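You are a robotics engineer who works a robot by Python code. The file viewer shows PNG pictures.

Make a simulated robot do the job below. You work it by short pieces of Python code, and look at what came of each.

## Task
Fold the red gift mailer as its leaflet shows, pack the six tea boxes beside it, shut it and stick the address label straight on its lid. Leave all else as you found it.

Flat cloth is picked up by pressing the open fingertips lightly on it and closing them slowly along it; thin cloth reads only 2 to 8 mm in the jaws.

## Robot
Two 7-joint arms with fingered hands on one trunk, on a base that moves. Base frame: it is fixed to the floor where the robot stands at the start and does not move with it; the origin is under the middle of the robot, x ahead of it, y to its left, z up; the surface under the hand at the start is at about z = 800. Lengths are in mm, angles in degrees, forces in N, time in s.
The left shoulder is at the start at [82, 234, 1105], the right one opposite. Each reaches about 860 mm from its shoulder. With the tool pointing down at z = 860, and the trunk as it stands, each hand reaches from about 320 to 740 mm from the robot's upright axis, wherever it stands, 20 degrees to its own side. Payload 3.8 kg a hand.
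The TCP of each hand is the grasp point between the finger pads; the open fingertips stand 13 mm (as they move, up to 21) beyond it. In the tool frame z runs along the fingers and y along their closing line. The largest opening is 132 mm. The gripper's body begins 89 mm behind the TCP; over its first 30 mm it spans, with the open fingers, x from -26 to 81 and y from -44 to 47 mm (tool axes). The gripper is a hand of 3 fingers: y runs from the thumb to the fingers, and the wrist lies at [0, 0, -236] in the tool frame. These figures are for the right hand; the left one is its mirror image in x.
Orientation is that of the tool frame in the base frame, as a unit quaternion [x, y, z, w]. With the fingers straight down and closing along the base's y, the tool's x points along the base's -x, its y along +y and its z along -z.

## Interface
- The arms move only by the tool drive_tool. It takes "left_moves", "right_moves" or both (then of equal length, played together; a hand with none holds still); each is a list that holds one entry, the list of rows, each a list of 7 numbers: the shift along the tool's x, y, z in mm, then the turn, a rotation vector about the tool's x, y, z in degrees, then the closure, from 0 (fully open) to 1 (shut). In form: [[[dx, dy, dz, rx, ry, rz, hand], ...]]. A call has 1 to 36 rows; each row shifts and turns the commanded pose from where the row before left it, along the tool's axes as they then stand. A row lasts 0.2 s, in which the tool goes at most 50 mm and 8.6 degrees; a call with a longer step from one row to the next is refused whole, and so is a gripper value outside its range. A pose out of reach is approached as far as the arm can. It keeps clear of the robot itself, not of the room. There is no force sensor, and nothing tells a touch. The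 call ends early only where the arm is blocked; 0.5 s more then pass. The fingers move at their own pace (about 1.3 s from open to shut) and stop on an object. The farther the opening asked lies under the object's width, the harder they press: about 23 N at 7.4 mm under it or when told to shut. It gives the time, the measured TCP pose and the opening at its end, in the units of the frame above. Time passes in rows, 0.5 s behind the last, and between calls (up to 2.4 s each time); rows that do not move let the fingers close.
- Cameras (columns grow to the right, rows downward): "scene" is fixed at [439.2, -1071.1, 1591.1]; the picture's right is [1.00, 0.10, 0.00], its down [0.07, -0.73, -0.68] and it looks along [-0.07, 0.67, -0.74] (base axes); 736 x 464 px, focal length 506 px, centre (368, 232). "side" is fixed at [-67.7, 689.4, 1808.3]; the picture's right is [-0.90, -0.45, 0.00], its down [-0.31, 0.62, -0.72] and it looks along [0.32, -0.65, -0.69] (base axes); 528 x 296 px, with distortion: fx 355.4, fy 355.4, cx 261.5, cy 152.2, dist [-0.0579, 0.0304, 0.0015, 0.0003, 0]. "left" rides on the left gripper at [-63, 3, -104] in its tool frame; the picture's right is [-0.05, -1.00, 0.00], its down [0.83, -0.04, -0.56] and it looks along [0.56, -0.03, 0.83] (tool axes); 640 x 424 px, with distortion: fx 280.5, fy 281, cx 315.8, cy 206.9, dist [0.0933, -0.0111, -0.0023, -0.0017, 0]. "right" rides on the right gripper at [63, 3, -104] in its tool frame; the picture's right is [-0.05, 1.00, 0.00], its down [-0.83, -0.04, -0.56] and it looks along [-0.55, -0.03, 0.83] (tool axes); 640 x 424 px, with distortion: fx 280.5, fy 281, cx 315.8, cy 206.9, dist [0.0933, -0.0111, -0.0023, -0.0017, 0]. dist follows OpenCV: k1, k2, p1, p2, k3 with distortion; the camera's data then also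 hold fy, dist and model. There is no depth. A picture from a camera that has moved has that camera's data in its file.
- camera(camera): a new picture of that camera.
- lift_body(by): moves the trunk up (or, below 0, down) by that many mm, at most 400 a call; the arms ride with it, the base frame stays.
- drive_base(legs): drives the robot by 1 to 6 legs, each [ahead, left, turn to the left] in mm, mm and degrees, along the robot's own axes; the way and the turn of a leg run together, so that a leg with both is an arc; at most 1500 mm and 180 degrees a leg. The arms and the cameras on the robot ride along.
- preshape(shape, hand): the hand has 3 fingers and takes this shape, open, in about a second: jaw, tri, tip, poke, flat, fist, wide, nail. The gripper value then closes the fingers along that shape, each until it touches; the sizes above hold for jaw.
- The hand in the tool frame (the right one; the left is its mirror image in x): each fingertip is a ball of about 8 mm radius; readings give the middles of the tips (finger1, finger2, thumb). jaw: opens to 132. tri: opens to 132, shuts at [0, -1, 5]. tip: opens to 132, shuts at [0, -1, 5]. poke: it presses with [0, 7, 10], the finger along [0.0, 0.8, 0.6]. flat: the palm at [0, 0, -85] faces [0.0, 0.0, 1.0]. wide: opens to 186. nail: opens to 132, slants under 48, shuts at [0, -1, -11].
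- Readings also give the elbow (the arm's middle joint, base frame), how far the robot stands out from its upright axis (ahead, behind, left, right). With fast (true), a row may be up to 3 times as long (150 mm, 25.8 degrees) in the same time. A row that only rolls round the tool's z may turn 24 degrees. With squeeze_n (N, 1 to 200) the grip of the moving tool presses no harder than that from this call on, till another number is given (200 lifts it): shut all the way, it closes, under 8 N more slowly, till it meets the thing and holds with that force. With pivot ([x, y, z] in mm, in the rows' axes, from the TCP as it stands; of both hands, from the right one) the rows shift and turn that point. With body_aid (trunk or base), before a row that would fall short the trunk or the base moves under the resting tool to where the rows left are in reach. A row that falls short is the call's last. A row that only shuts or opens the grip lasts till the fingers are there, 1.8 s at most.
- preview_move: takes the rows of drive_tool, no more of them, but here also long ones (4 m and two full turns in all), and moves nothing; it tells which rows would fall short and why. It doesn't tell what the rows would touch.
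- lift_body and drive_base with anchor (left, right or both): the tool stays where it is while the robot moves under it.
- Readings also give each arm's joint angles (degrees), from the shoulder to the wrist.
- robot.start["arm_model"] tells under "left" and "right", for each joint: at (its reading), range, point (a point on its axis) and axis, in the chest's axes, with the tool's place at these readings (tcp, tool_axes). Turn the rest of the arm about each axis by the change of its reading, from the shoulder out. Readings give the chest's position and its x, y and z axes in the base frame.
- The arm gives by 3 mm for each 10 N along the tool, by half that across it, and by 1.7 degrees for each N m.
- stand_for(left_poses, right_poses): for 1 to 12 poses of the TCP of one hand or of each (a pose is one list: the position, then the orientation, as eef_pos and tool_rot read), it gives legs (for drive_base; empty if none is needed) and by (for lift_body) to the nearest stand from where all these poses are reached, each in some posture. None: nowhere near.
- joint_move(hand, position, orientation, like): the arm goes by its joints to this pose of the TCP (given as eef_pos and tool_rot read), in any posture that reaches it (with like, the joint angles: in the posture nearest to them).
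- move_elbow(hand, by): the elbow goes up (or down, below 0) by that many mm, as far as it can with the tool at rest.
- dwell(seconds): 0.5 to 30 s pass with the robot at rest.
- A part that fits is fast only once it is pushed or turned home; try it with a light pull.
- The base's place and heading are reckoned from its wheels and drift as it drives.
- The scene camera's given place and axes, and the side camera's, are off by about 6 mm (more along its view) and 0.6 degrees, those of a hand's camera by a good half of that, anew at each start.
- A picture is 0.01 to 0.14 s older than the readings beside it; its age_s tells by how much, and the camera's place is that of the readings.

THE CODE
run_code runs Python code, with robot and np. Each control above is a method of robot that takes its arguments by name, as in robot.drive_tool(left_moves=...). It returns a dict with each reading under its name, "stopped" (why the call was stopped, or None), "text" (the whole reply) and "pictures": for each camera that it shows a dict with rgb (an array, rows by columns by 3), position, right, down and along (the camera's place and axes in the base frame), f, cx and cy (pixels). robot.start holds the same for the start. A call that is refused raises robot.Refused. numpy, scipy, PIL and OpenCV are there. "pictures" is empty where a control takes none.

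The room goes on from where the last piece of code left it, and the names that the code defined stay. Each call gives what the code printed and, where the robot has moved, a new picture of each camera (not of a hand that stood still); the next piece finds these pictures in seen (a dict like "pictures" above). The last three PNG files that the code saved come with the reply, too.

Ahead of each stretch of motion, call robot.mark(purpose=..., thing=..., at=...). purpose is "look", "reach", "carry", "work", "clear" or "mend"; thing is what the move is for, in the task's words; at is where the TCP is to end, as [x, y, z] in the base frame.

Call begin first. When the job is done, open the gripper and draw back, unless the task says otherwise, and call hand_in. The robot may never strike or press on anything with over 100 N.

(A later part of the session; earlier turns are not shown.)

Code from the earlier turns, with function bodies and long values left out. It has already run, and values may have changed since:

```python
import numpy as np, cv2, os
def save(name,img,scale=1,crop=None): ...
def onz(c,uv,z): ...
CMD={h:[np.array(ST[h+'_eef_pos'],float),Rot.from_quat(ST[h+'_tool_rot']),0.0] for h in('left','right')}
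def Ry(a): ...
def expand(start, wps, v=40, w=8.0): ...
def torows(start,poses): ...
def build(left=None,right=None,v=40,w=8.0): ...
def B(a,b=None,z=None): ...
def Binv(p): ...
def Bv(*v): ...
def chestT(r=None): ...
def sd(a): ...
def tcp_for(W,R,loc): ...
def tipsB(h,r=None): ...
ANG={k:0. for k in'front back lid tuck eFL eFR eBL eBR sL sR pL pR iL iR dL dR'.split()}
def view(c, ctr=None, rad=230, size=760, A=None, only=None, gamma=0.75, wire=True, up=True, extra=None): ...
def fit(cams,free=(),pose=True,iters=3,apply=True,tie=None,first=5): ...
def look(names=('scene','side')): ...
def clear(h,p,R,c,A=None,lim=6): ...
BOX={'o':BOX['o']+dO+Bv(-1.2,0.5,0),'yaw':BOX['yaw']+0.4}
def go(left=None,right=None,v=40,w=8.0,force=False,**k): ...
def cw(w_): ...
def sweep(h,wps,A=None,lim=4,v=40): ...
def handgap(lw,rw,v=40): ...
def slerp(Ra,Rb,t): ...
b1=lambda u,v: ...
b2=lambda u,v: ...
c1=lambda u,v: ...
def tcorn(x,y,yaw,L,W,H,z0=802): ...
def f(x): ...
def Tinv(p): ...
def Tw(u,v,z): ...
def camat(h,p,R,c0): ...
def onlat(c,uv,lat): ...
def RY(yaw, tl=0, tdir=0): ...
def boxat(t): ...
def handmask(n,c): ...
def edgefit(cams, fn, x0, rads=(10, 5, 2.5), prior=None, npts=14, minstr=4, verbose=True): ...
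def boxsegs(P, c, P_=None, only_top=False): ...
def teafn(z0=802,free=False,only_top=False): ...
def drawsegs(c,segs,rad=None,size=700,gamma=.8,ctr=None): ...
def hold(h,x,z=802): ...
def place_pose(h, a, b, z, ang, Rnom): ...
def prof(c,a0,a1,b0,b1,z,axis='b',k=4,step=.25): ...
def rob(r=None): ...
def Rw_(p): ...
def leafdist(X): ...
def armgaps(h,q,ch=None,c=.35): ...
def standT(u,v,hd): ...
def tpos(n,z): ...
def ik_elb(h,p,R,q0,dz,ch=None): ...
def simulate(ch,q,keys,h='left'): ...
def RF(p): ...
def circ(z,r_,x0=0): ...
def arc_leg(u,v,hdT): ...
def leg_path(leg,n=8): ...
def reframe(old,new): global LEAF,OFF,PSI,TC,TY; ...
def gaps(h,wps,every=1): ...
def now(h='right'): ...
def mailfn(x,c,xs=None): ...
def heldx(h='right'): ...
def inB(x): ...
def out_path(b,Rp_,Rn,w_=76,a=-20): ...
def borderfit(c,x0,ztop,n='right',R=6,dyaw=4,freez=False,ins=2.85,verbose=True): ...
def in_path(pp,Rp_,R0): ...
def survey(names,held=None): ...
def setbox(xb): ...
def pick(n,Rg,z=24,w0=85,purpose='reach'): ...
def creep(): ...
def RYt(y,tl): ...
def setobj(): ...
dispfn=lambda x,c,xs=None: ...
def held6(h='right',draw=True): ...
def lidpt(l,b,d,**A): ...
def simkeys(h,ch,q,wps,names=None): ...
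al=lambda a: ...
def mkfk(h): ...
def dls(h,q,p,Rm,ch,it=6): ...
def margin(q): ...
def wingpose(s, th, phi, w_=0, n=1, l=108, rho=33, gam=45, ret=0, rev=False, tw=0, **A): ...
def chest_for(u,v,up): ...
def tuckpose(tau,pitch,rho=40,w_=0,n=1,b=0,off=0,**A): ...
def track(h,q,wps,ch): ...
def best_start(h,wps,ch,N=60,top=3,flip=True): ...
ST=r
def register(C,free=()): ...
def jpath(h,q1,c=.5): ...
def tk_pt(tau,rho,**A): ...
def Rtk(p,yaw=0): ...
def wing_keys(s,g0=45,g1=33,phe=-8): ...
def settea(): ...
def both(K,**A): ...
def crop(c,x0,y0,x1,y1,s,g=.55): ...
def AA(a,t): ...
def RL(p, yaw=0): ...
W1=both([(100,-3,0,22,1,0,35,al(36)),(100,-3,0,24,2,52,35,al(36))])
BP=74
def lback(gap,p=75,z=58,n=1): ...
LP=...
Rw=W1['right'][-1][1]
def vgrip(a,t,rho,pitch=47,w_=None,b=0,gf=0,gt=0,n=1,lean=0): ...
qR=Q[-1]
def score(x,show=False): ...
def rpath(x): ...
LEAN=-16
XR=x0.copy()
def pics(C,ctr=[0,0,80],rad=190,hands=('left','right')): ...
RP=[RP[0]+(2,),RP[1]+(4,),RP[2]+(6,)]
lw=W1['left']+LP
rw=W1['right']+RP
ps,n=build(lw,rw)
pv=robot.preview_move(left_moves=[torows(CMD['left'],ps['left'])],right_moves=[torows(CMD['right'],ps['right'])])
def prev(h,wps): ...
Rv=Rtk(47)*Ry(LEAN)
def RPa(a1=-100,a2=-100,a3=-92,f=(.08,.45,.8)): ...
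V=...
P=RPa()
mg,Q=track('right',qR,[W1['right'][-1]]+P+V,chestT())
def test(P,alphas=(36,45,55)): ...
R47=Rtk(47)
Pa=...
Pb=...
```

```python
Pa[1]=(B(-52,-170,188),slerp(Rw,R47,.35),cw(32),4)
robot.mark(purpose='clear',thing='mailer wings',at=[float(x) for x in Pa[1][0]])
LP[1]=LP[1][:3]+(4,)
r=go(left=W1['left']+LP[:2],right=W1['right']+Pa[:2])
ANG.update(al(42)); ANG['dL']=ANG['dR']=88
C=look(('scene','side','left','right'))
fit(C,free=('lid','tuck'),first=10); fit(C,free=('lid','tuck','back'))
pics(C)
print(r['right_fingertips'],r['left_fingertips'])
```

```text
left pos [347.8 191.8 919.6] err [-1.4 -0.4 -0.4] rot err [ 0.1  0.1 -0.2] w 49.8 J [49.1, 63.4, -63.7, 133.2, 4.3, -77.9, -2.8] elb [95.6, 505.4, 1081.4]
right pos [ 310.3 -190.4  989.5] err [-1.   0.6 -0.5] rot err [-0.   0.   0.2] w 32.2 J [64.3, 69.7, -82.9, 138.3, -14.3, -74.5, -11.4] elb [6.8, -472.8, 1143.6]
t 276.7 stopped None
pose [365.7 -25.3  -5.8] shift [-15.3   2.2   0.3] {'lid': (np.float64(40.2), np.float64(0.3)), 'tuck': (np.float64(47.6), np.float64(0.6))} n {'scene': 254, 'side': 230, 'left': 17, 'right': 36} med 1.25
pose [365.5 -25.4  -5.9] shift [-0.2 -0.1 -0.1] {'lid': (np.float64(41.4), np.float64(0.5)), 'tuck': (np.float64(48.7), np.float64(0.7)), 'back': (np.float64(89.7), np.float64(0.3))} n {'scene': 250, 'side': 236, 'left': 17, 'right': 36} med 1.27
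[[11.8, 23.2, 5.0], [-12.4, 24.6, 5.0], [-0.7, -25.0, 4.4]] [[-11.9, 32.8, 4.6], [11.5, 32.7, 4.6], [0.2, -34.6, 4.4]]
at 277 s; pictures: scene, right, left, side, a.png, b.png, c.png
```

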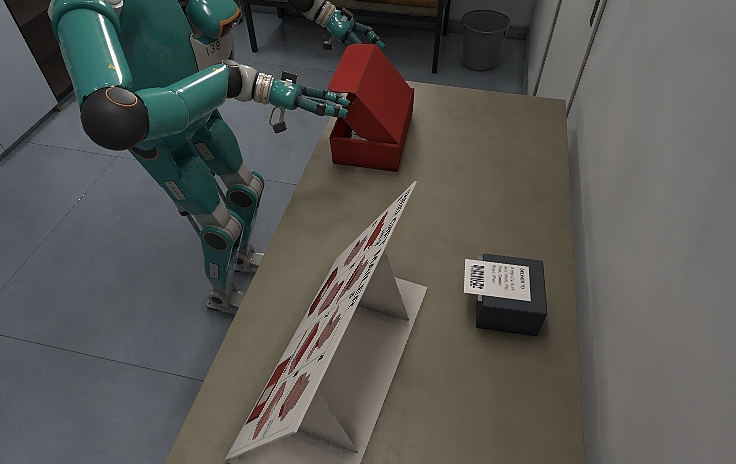

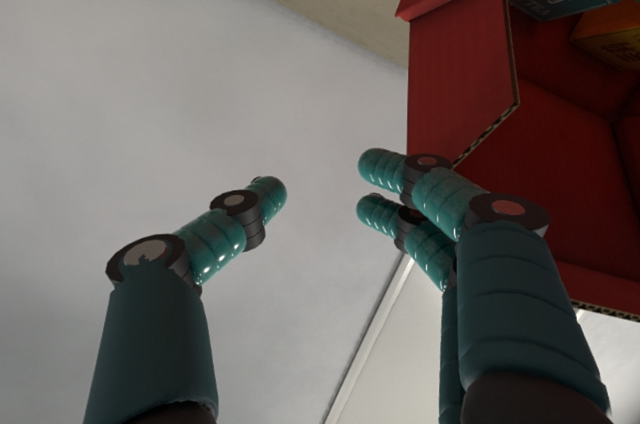

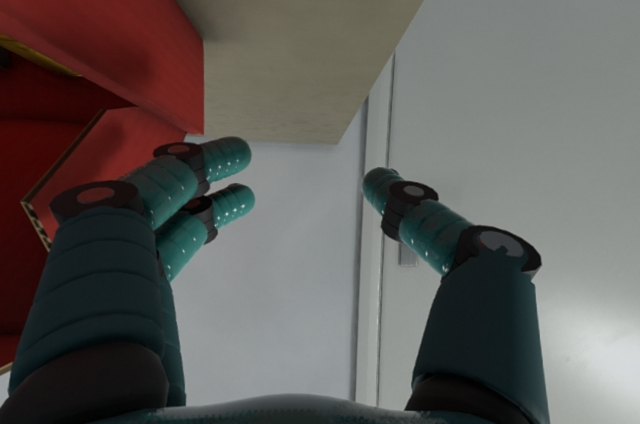

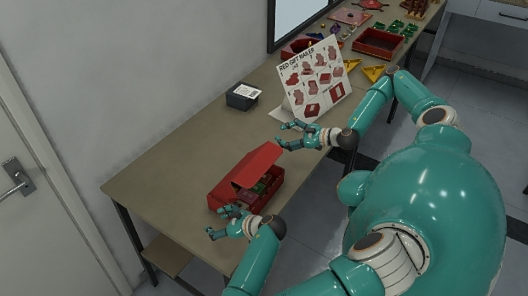

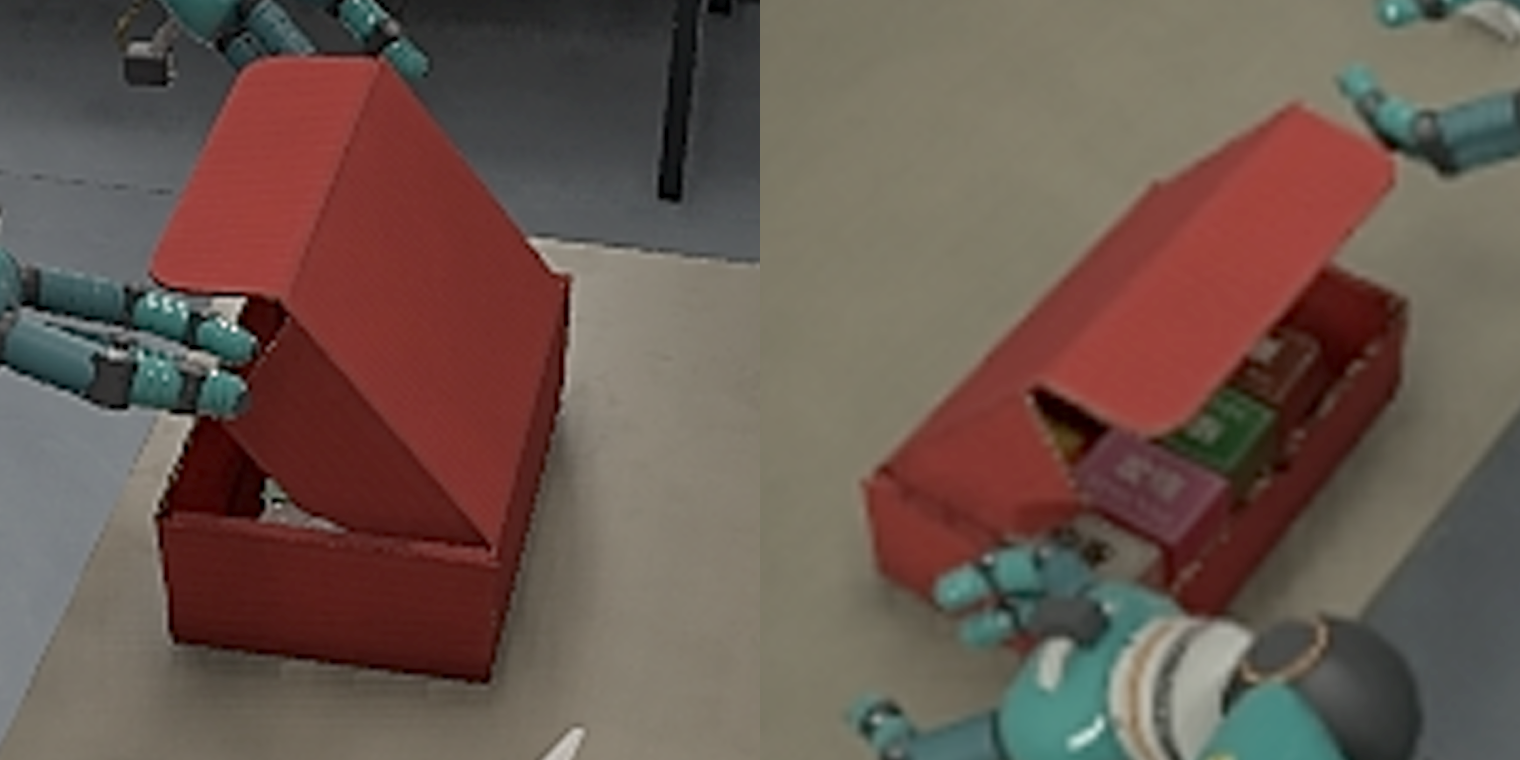

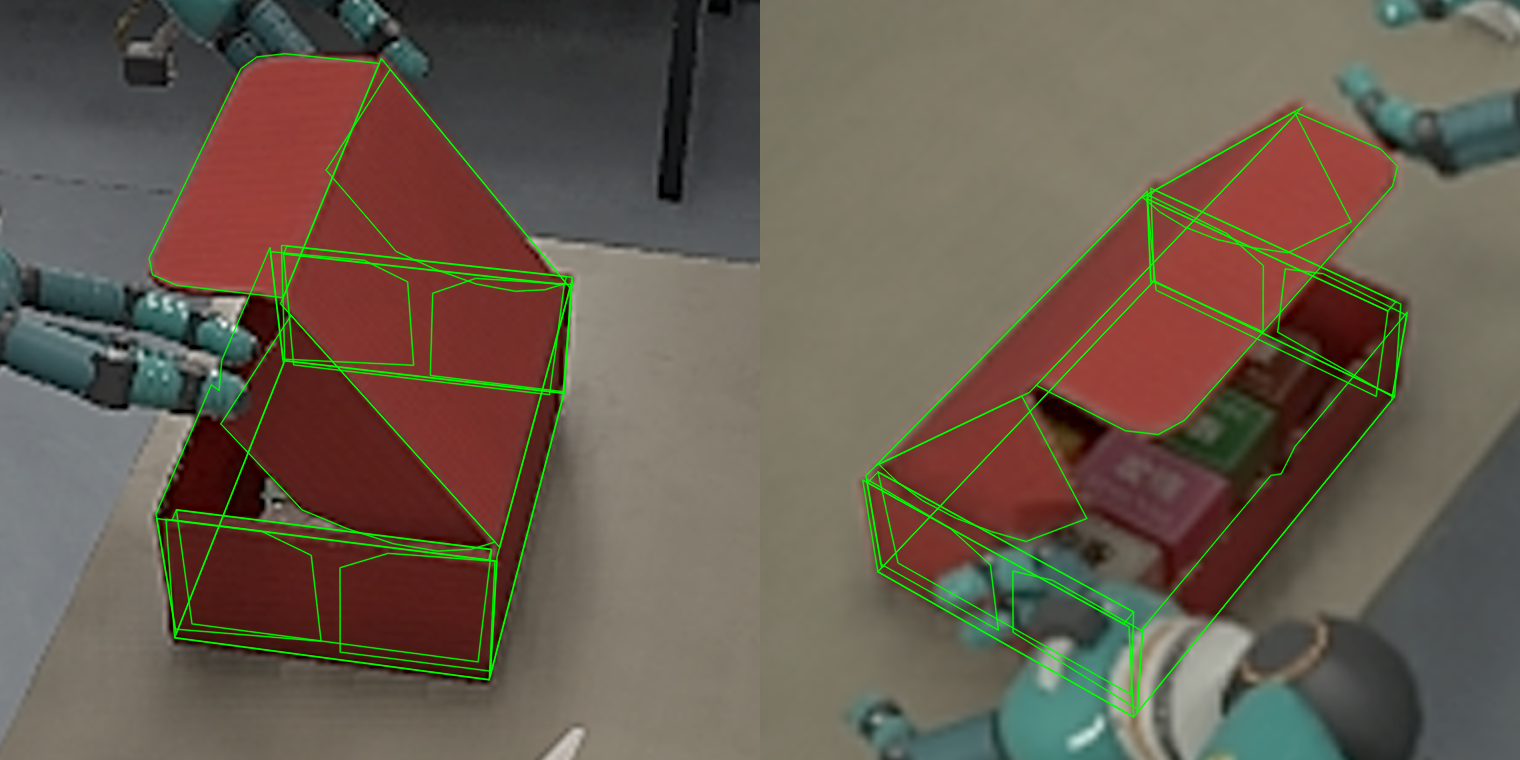

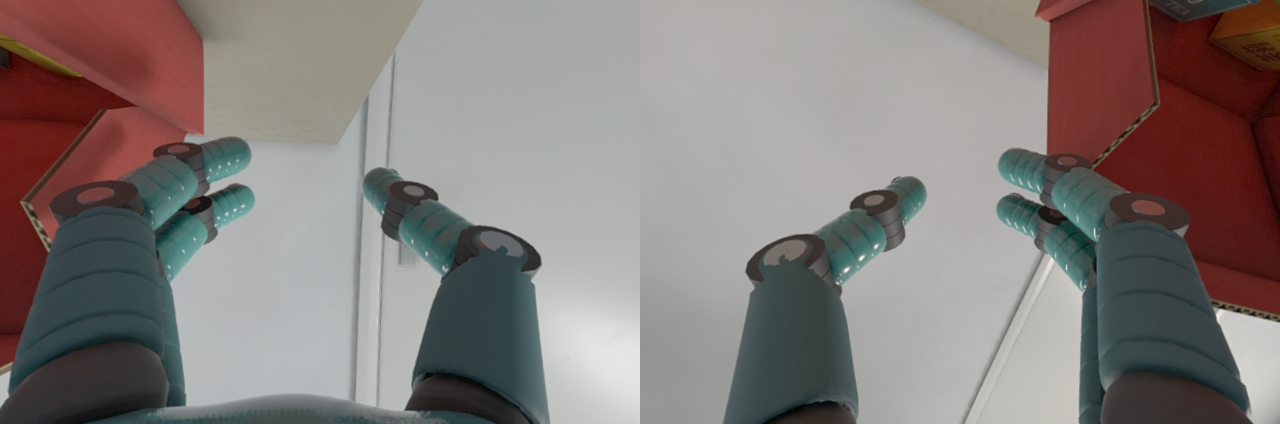

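```python
PV=62; Rv=Rtk(PV)*Ry(-12); LEAN=-12
for a,t,rho in((37,78,43),(34,90,44),(30,101,46),(30,105,46),(24,103,42),(17,103,33)):
    vgrip(a,t,rho,PV,b=BP,lean=LEAN); print(a,t,vgrip.info)
def fpose(a,z,w_,n=1,p=None):
    R=Rtk(p or PV)*Ry(LEAN); return (B(a,BP,z)-R.apply([vgrip.info['x'],w_/2+8,4.5]),R,cw(w_),n)
Rn=CMD['right'][1]
RP=[(B(-36,-135,236),slerp(Rn,Rv,.3),cw(36),3),(B(-42,-20,244),slerp(Rn,Rv,.72),cw(42),4),fpose(-72,216,42,3)]
V=[fpose(-79,170,42,2),fpose(-83,146,43),vgrip(30,105,46,PV,b=BP,lean=LEAN),vgrip(17,103,33,PV,b=BP,lean=LEAN),(B(-62,BP,68),Rtk(70)*Ry(LEAN),cw(85))]
LP2=[(B(40,222,100),RL(55),cw(95),3),(B(112,195,72),RL(70),0,3),lback(12,n=3)]
prev('right',RP+V); prev('left',LP2+[lback(0)])
for h,P in(('right',RP+V),('left',LP2+[lback(0)])):
    mg,Q=track(h,np.array(ST[h+'_joint angles']),[tuple(CMD[h])]+P,chestT()); print(h,round(mg),Q[:,3].min().round(),Q[:,3].max().round(),Q[-1].round())
sweep('right',RP,lim=12); sweep('left',LP2,lim=12); print(handgap(LP2,RP+V))
```

```text
37 78 {'F': array([-83.7,  74. , 145.9]), 'T': array([-37.8,  85.7, 173.2]), 'w': np.float64(36.4), 'l': np.float64(153.2), 'gt': np.float64(-0.0), 'x': 12}
34 90 {'F': array([-82.2,  74. , 129.2]), 'T': array([-31.3,  85.7, 159.1]), 'w': np.float64(42.0), 'l': np.float64(139.3), 'gt': np.float64(0.0), 'x': 12}
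30 101 {'F': array([-79.4,  74. , 110.8]), 'T': array([-23.4,  85.7, 143.4]), 'w': np.float64(47.7), 'l': np.float64(123.7), 'gt': np.float64(0.0), 'x': 12}
30 105 {'F': array([-76.6,  74. , 109.2]), 'T': array([-20.7,  85.7, 141.8]), 'w': np.float64(47.6), 'l': np.float64(120.4), 'gt': np.float64(-0.0), 'x': 12}
24 103 {'F': array([-80.2,  74. ,  97.3]), 'T': array([-24.5,  85.7, 129.7]), 'w': np.float64(47.4), 'l': np.float64(117.4), 'gt': np.float64(0.0), 'x': 12}
17 103 {'F': array([-81.3,  74. ,  86.7]), 'T': array([-30.3,  85.7, 116.6]), 'w': np.float64(42.1), 'l': np.float64(117.1), 'gt': np.float64(0.0), 'x': 12}
17 every row is in reach
10 every row is in reach
right 4 98.0 140.0 [ 98.  29. -97.  98.  67. -55. -82.]
left 11 56.0 133.0 [ 79.  34. -65.  62.  67. -75. -46.]
left 4 {'back': 'f1tip 7', 'eBL': 'f1tip 7', 'sL': 'f1tip 4', 'pL': 'f1tip 5'}
left 5 {'back': 'f1d 8', 'lid': 'f1d 12', 'eBL': 'f1d 9', 'sL': 'f1d 8', 'pL': 'f1d 11'}
left 6 {'back': 'f1m 9', 'lid': 'f1m 9', 'dL': 'f1m 10'}
left 7 {'back': 'f1m 12', 'lid': 'f1m 12'}
left 8 {'lid': 'cam 12', 'dL': 'cam 12'}
[284. 280. 276. 242. 213. 193. 162. 120.  82.  59.  67.  67.  59.  48.
  60.  63.  69.]
at 277 s; pictures: scene, side
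```

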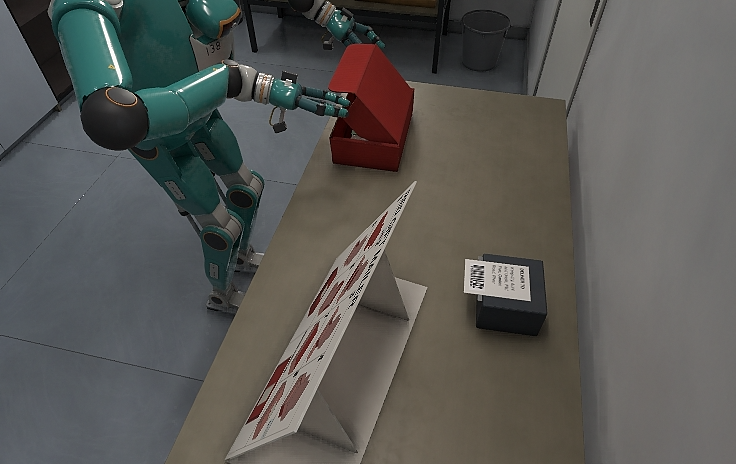

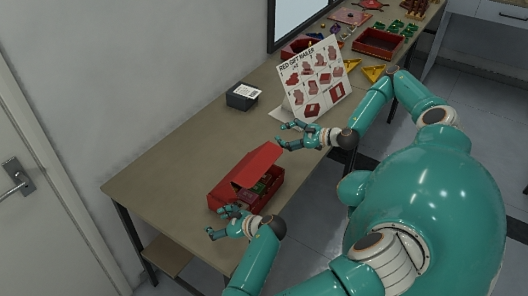

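```python
BP=70
def lback(gap,p=78,z=58,n=1,b=78):
    R=RL(p); a=81+gap+(75-z)/np.tan(np.radians(p))+10.3/sd(p)
    return (tcp_for(B(a,b,z),R,[-12,74,5]),R,0,n)
RP=[(B(-34,-135,236),slerp(Rn,Rv,.3),cw(36),3),(B(-40,-20,244),slerp(Rn,Rv,.72),cw(42),4),fpose(-72,216,42,3)]
LP2=[(B(40,226,100),RL(55),cw(95),3),(B(118,212,72),RL(72),0,3),lback(12,n=3)]
sweep('left',LP2+[lback(0)],lim=9)
robot.mark(purpose='reach',thing='mailer tuck flap and back wall',at=[float(x) for x in RP[-1][0]])
r=go(left=LP2,right=RP)
C=look(('scene','side','left','right'))
x=fit({k:C[k] for k in('left','right')},free=('lid','tuck'),apply=False)
x=fit(C,free=('lid','tuck','back'),apply=False)
pics(C,[0,20,100],200)
save('c.png',np.hstack([view(C[h],[0,70,120],200,760,gamma=.6) for h in('left','right')]))
print(tipsB('left'),tipsB('right'))
```

```text
left 9 {'back': 'f1d 1', 'lid': 'f1d 1'}
left pos [498.1 114.2 867. ] err [-0.1  0.4 -0.4] rot err [-0.2  0.2 -0. ] w 131.4 J [80.2, 30.5, -63.4, 52.5, 69.5, -77.1, -52.2] elb [209.4, 300.2, 1122.5]
right pos [ 324.    59.1 1038.2] err [-0.4 -1.   0.5] rot err [0.1 0.2 0.1] w 41.6 J [112.6, 35.9, -87.1, 104.3, 76.6, -65.6, -85.0] elb [145.1, -263.0, 1299.9]
t 279.9 stopped None
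pose [363.8 -22.   -5.9] shift [-1.7  3.4 -0. ] {'lid': (np.float64(41.5), np.float64(0.2)), 'tuck': (np.float64(54.5), np.float64(2.7))} n {'left': 21, 'right': 70} med 0.9
pose [365.2 -29.6  -5.8] shift [-0.3 -4.2  0. ] {'lid': (np.float64(39.6), np.float64(0.5)), 'tuck': (np.float64(49.2), np.float64(0.7)), 'back': (np.float64(90.6), np.float64(0.3))} n {'scene': 280, 'side': 88, 'left': 29, 'right': 72} med 0.87
[[106.9  78.6  57.4]
 [130.5  78.9  62.9]
 [119.  227.5  61.4]] [[-71.6  69.1 215.3]
 [-75.   92.4 221.2]
 [-21.5  81.  247.4]]
at 280 s; pictures: scene, right, left, side, a.png, b.png, c.png
```

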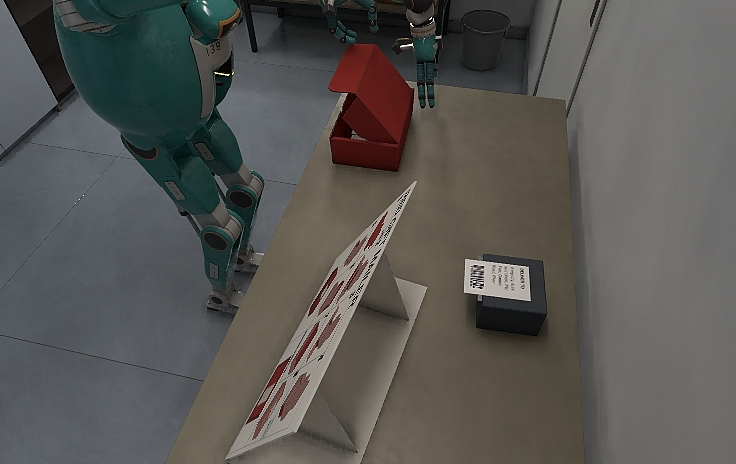

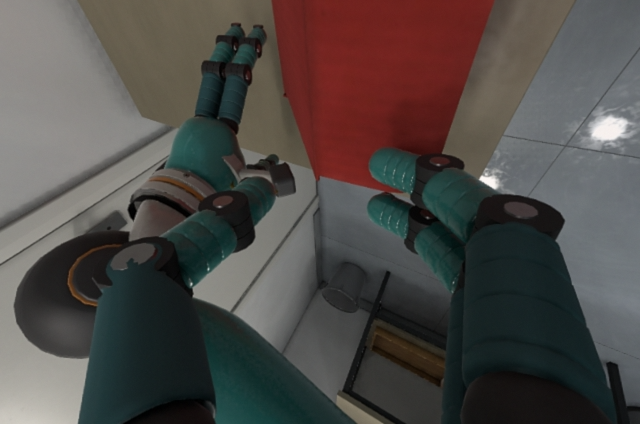

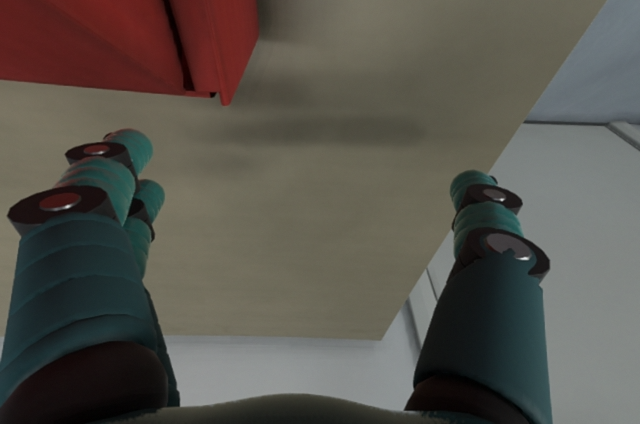

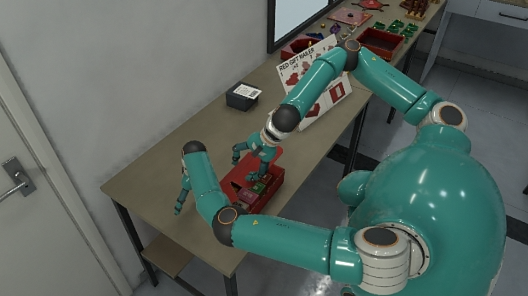

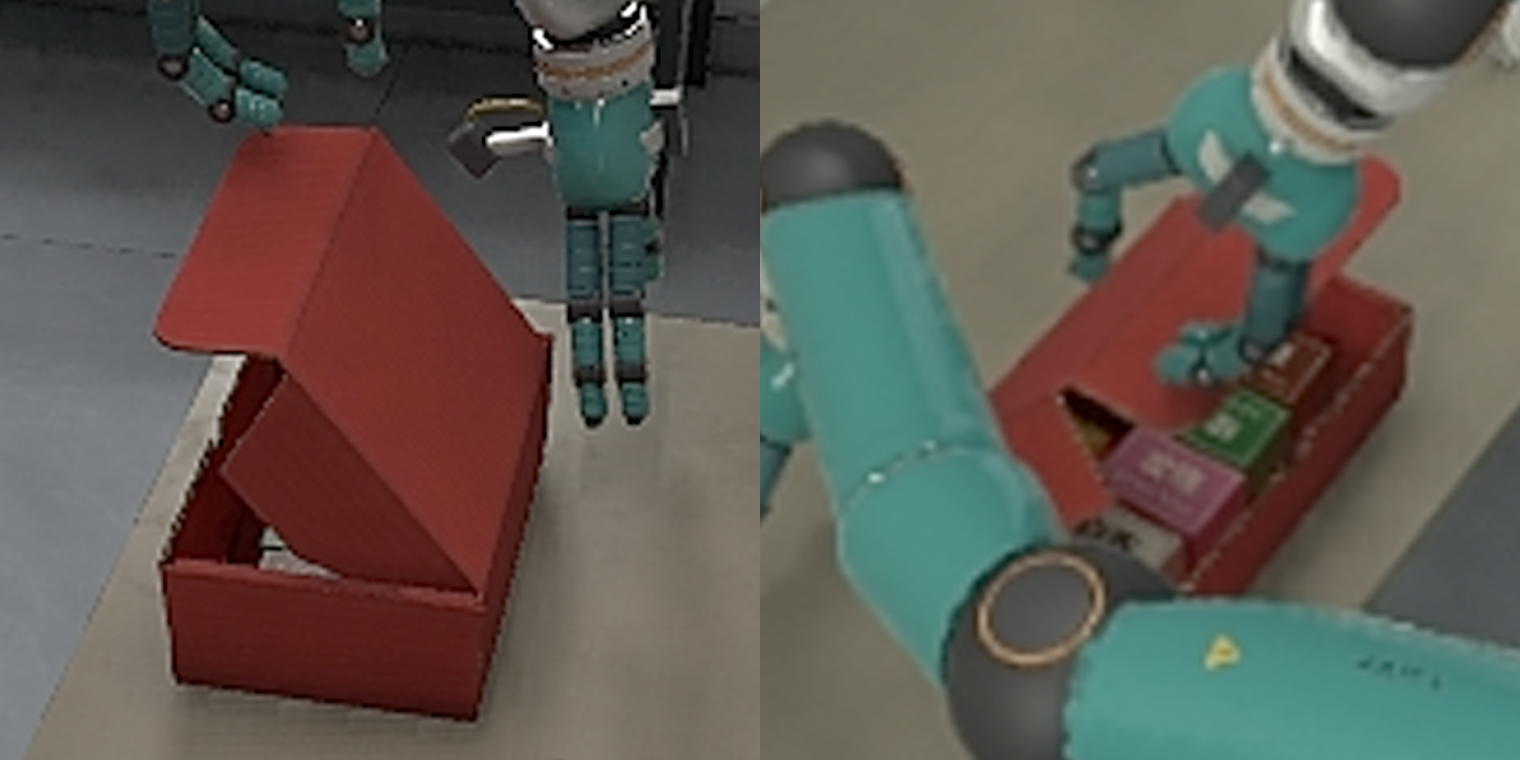

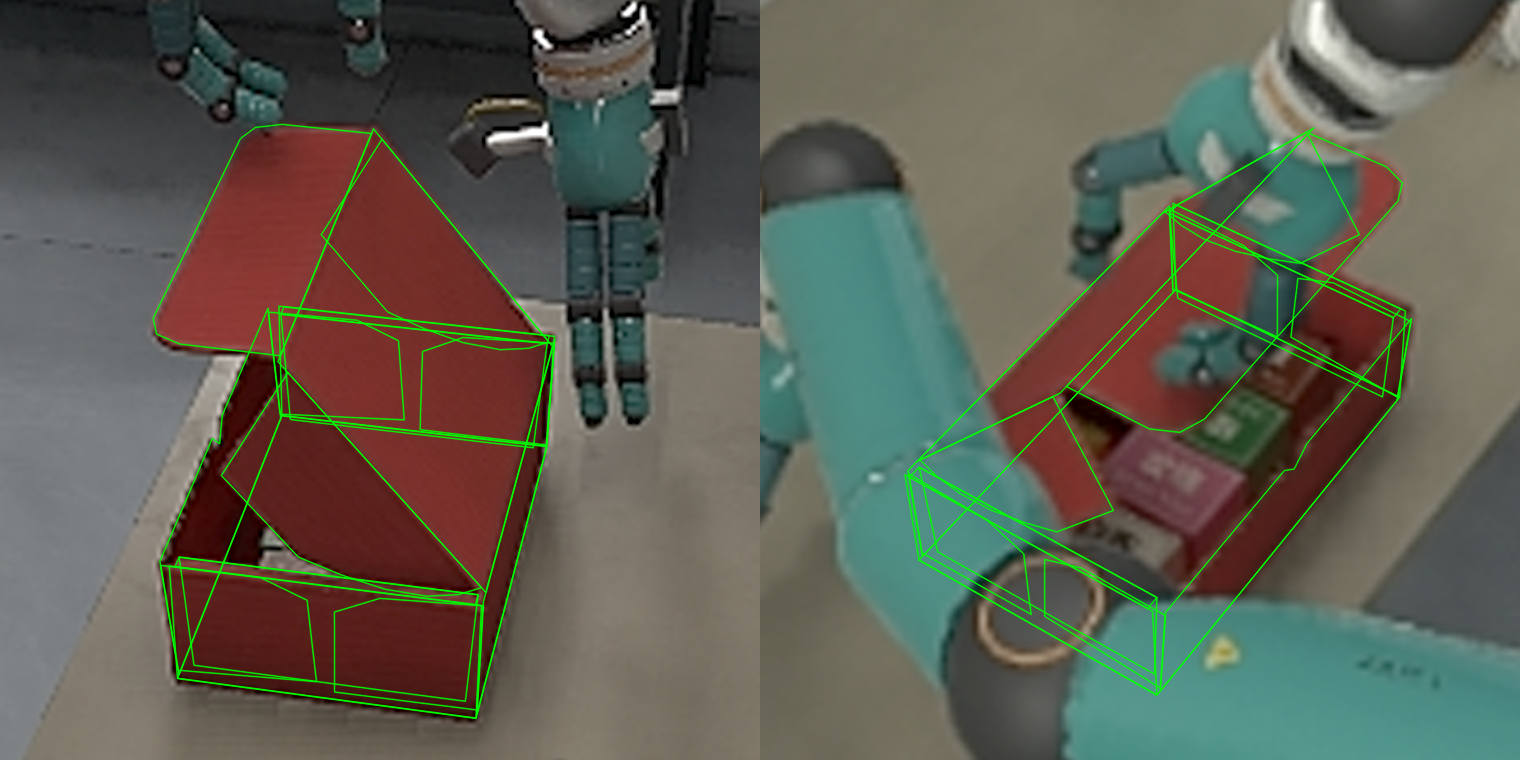

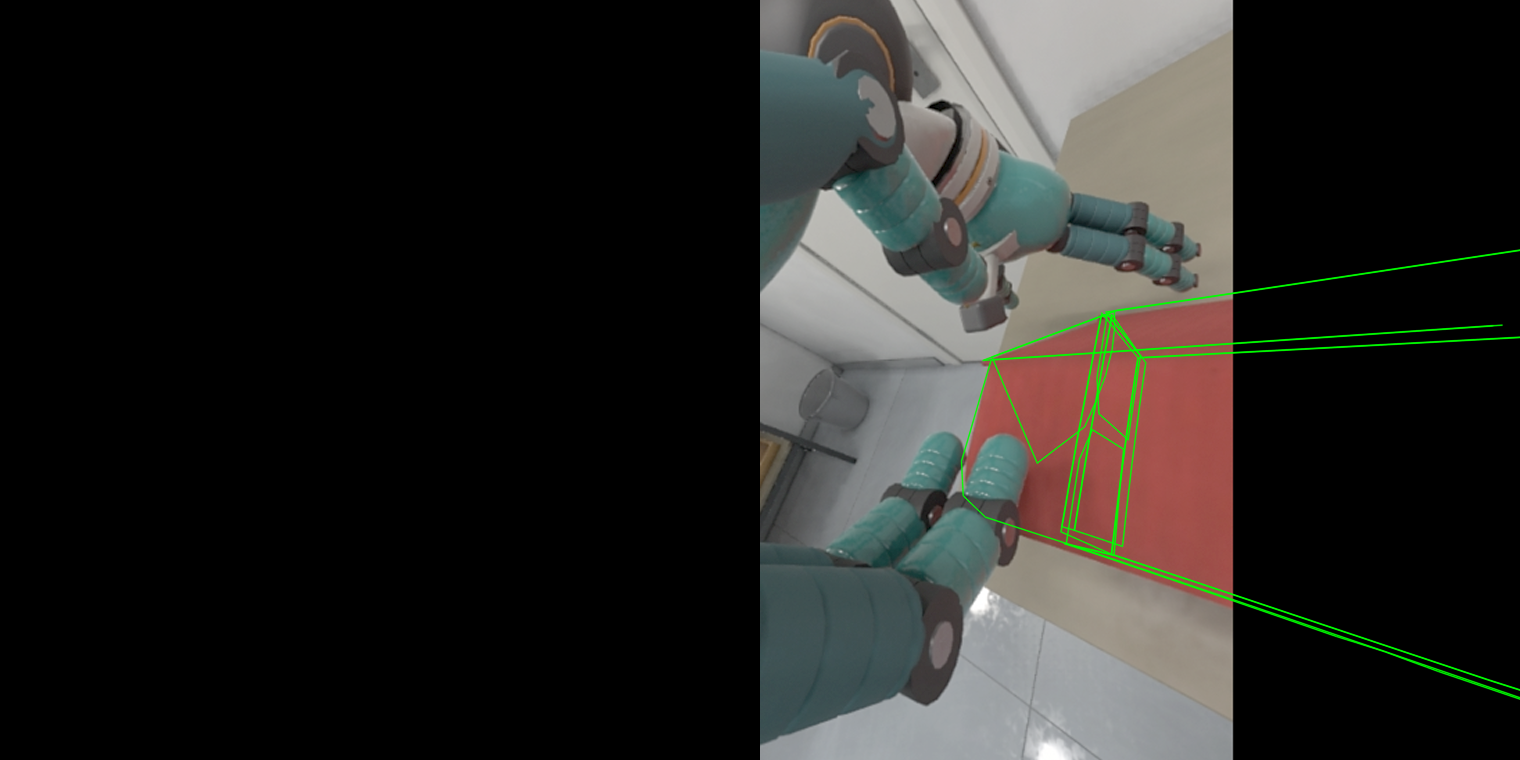

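```python
c=C['left']
for uv in((5,80),(100,88),(200,96),(224,105)):
    print(uv,Binv(onz(c,uv,802+74)).round(1))
save('a.png',view(c,[79,105,70],70,800,gamma=.6,up=False))
```

```text
(5, 80) [78.1 63.5 74. ]
(100, 88) [77.8 87.7 74. ]
(200, 96) [ 77.5 115.7  74. ]
(224, 105) [ 79.8 122.4  74. ]
at 280 s; pictures: a.png
```

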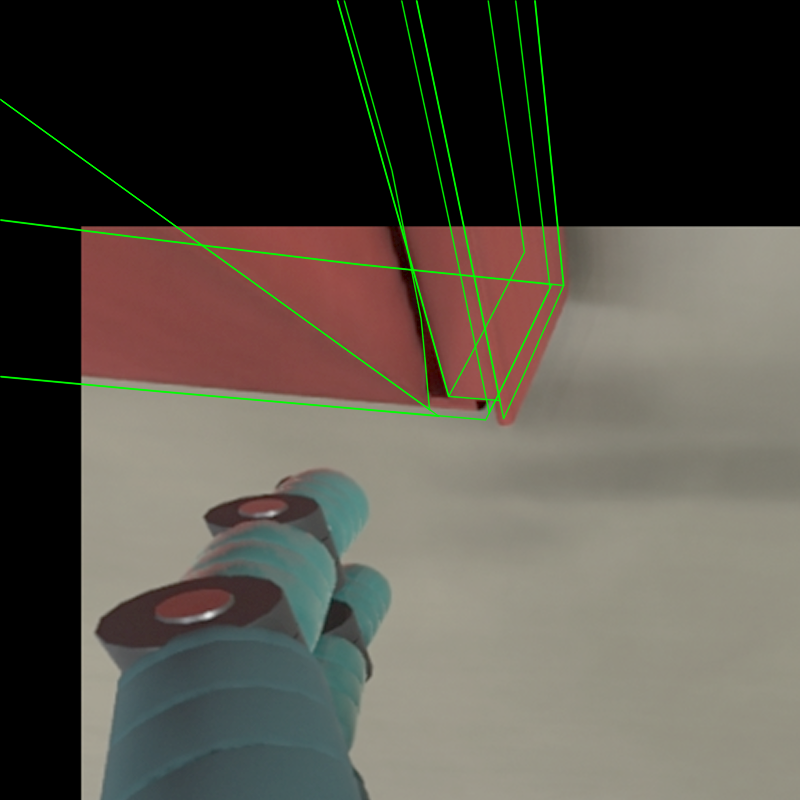

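```python
V=[fpose(-74,198,42,1),fpose(-79,170,42,2),fpose(-83,146,43,2),vgrip(34,90,44,PV,w_=45,b=BP,lean=LEAN,n=2),vgrip(29.5,104,46,PV,b=BP,lean=LEAN,n=3)]
print(vgrip.info)
robot.mark(purpose='work',thing='mailer tuck flap',at=[float(x) for x in V[-1][0]])
r=go(left=[lback(-1.5,n=2)],right=V)
ANG.update(AA(30,97))
C=look(('scene','side','left','right'))
x=fit(C,free=('lid','tuck','back'),apply=False)
pics(C,[0,20,80],170)
print(tipsB('left'),tipsB('right'),r['right_fingertips'])
```

```text
{'F': array([-77.6,  70. , 108.2]), 'T': array([-21.4,  81.7, 141. ]), 'w': np.float64(48.0), 'l': np.float64(120.6), 'gt': np.float64(0.0), 'x': 12}
left pos [485.1 115.3 866.4] err [ 0.3  0.1 -1. ] rot err [-0.1  0.2  0.1] w 131.4 J [78.8, 32.8, -63.5, 58.6, 68.9, -77.9, -48.8] elb [209.0, 312.2, 1119.3]
right pos [319.9  60.4 932.3] err [-1.5  0.   1. ] rot err [-0.   0.2  0.1] w 48.9 J [103.8, 30.7, -94.4, 104.1, 62.7, -60.5, -76.8] elb [159.3, -252.5, 1240.9]
t 282.5 stopped None
pose [370.3 -30.1  -7. ] shift [ 4.8 -4.7 -1.2] {'lid': (np.float64(57.8), np.float64(0.4)), 'tuck': (np.float64(96.3), np.float64(0.5)), 'back': (np.float64(91.9), np.float64(0.3))} n {'scene': 259, 'side': 83, 'left': 32, 'right': 55} med 1.03
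[[ 94.   78.4  56.7]
 [117.6  78.7  62.2]
 [105.7 227.2  61. ]] [[-80.7  70.5 108.2]
 [-81.3  93.1 113.7]
 [-23.3  81.9 142.3]] [[11.4, 33.9, 4.9], [-11.8, 31.8, 4.6], [-0.4, -32.9, 3.9]]
at 283 s; pictures: scene, right, left, side, a.png, b.png, c.png
```

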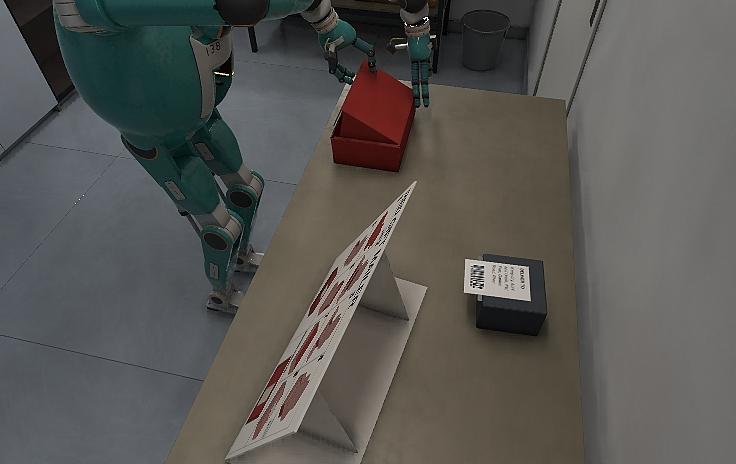

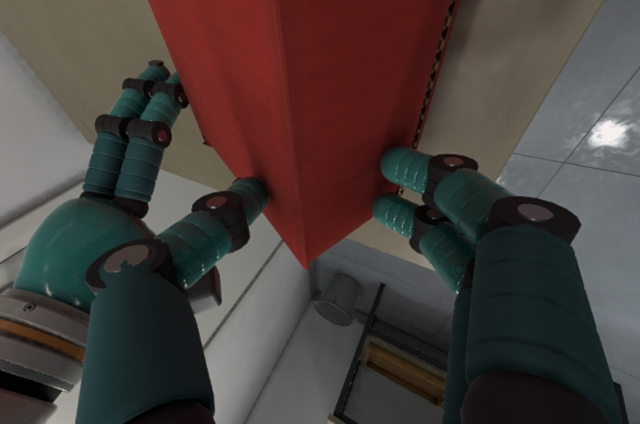

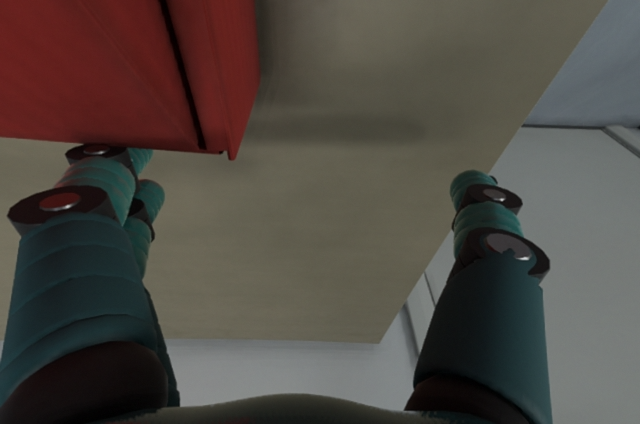

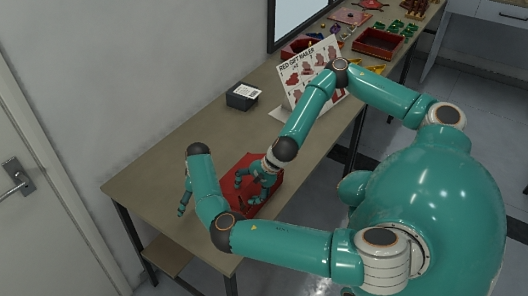

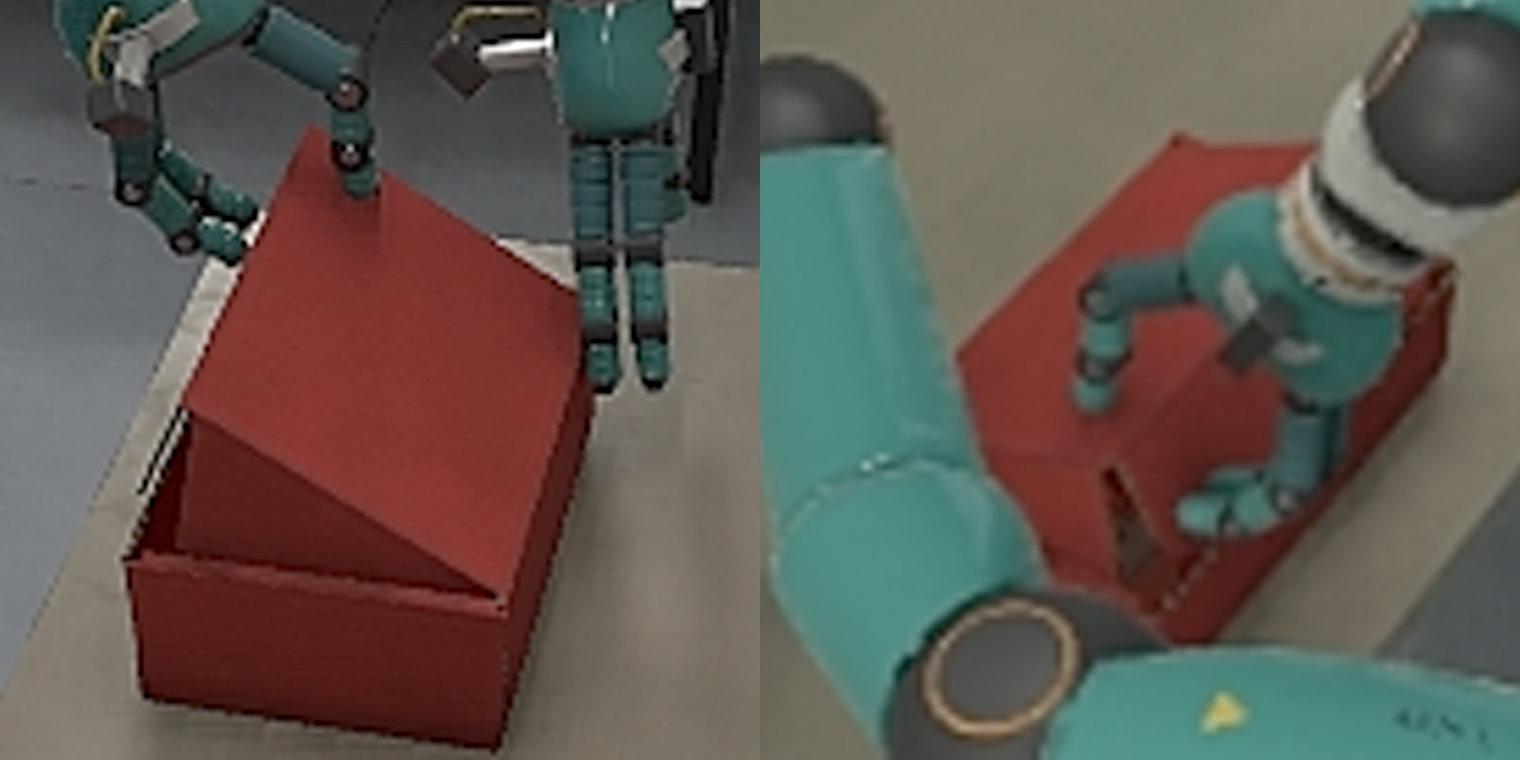

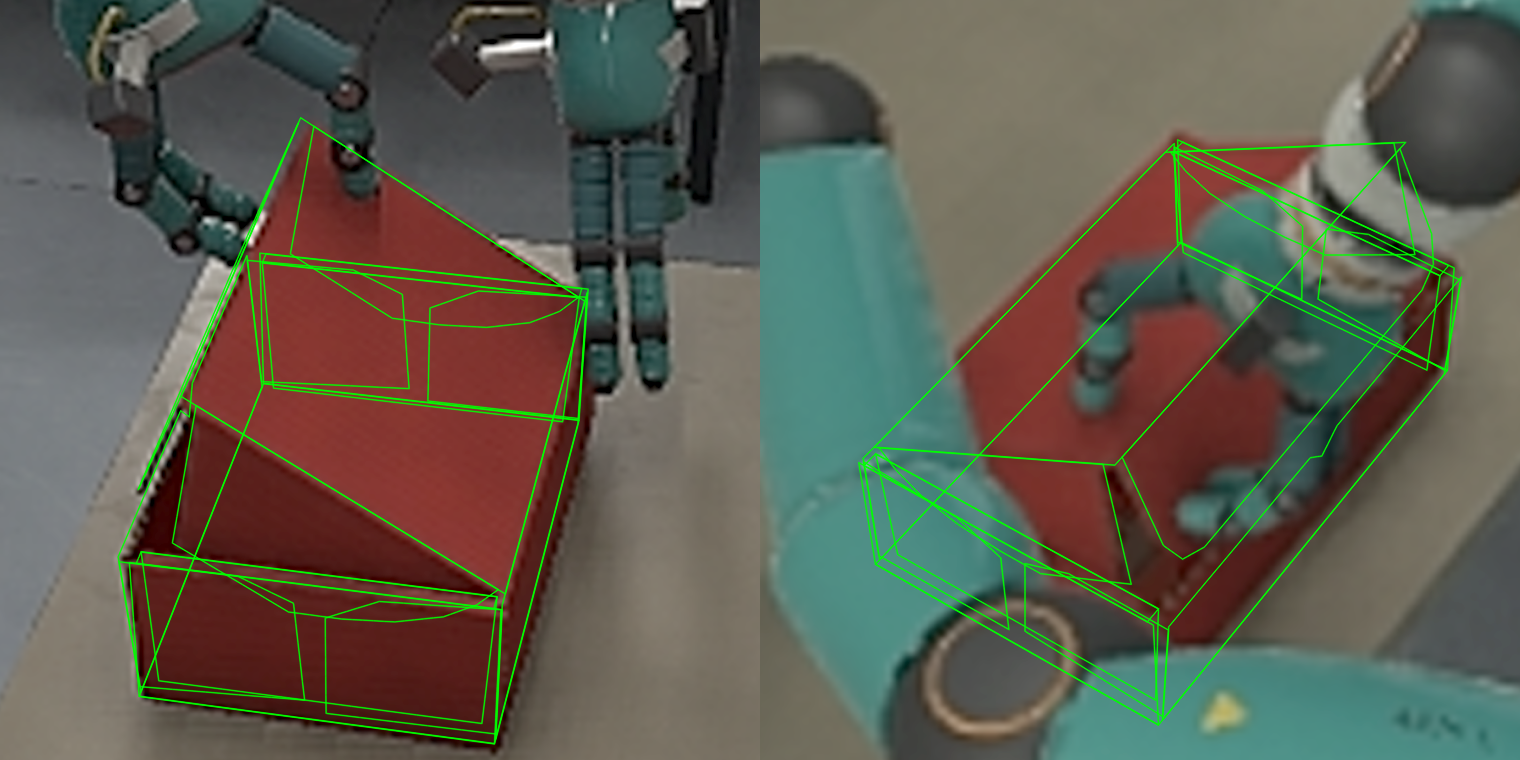

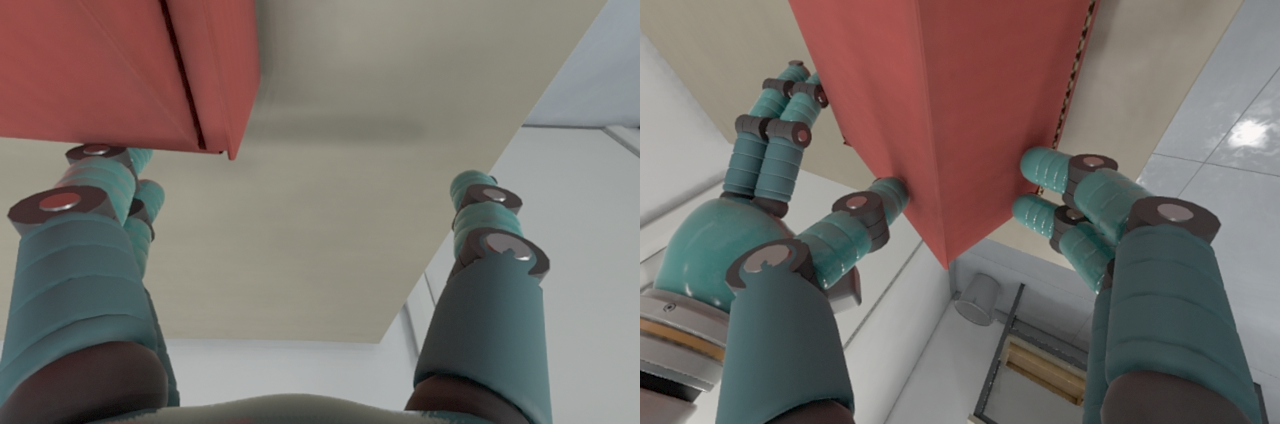

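```python
def vg(a,t,rho,da=7,n=1,**k):
    p,R,c,n=vgrip(a,t,rho,k.pop('pitch',PV),b=BP,lean=LEAN,n=n,**k); return (p+Bv(da,0,0),R,c,n)
V=[vg(28.5,102,46,n=1),vg(25.5,103,45,n=2)]
robot.mark(purpose='work',thing='mailer tuck flap',at=[float(x) for x in V[-1][0]])
r=go(right=V)
BOXO=dict(BOX); BOX['o']=np.array([370.3,-28,802]); BOX['yaw']=-7
ANG.update(AA(26,102))
C=look(('scene','side','left','right'))
x=fit(C,free=('lid','tuck','back'))
pics(C,[-40,0,80],150)
save('c.png',np.hstack([(255*(cv2.resize(C['right']['rgb'][:300,250:550],None,fx=2.5,fy=2.5,interpolation=cv2.INTER_CUBIC)/255.)**.6).astype(np.uint8),view(C['right'],[-70,50,90],80,750,gamma=.6,up=False)]))
print(tipsB('left'),tipsB('right'),r['right_fingertips'],Binv(C['right']['position']))
```

```text
right pos [325.9  59.5 922.5] err [-0.8 -0.3  0.4] rot err [-0.1  0.2  0.1] w 49.9 J [102.9, 30.2, -94.8, 102.6, 62.0, -59.7, -77.4] elb [162.4, -254.8, 1237.1]
t 283.5 stopped None
pose [370.7 -30.4  -6.9] shift [ 0.4 -2.4  0.1] {'lid': (np.float64(61.1), np.float64(0.3)), 'tuck': (np.float64(100.1), np.float64(0.8)), 'back': (np.float64(91.6), np.float64(0.2))} n {'scene': 226, 'side': 90, 'left': 33, 'right': 59} med 0.9
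[[ 86.9  84.6  56.4]
 [110.4  85.4  61.9]
 [ 95.8 233.6  61. ]] [[-80.9  71.9  98.3]
 [-82.7  95.8 103.8]
 [-22.8  85.3 132.6]] [[12.8, 33.2, 5.0], [-11.8, 31.8, 4.6], [0.2, -34.4, 4.5]] [-97.9138796   -3.98696958 200.13782958]
at 283 s; pictures: scene, right, side, a.png, b.png, c.png
```

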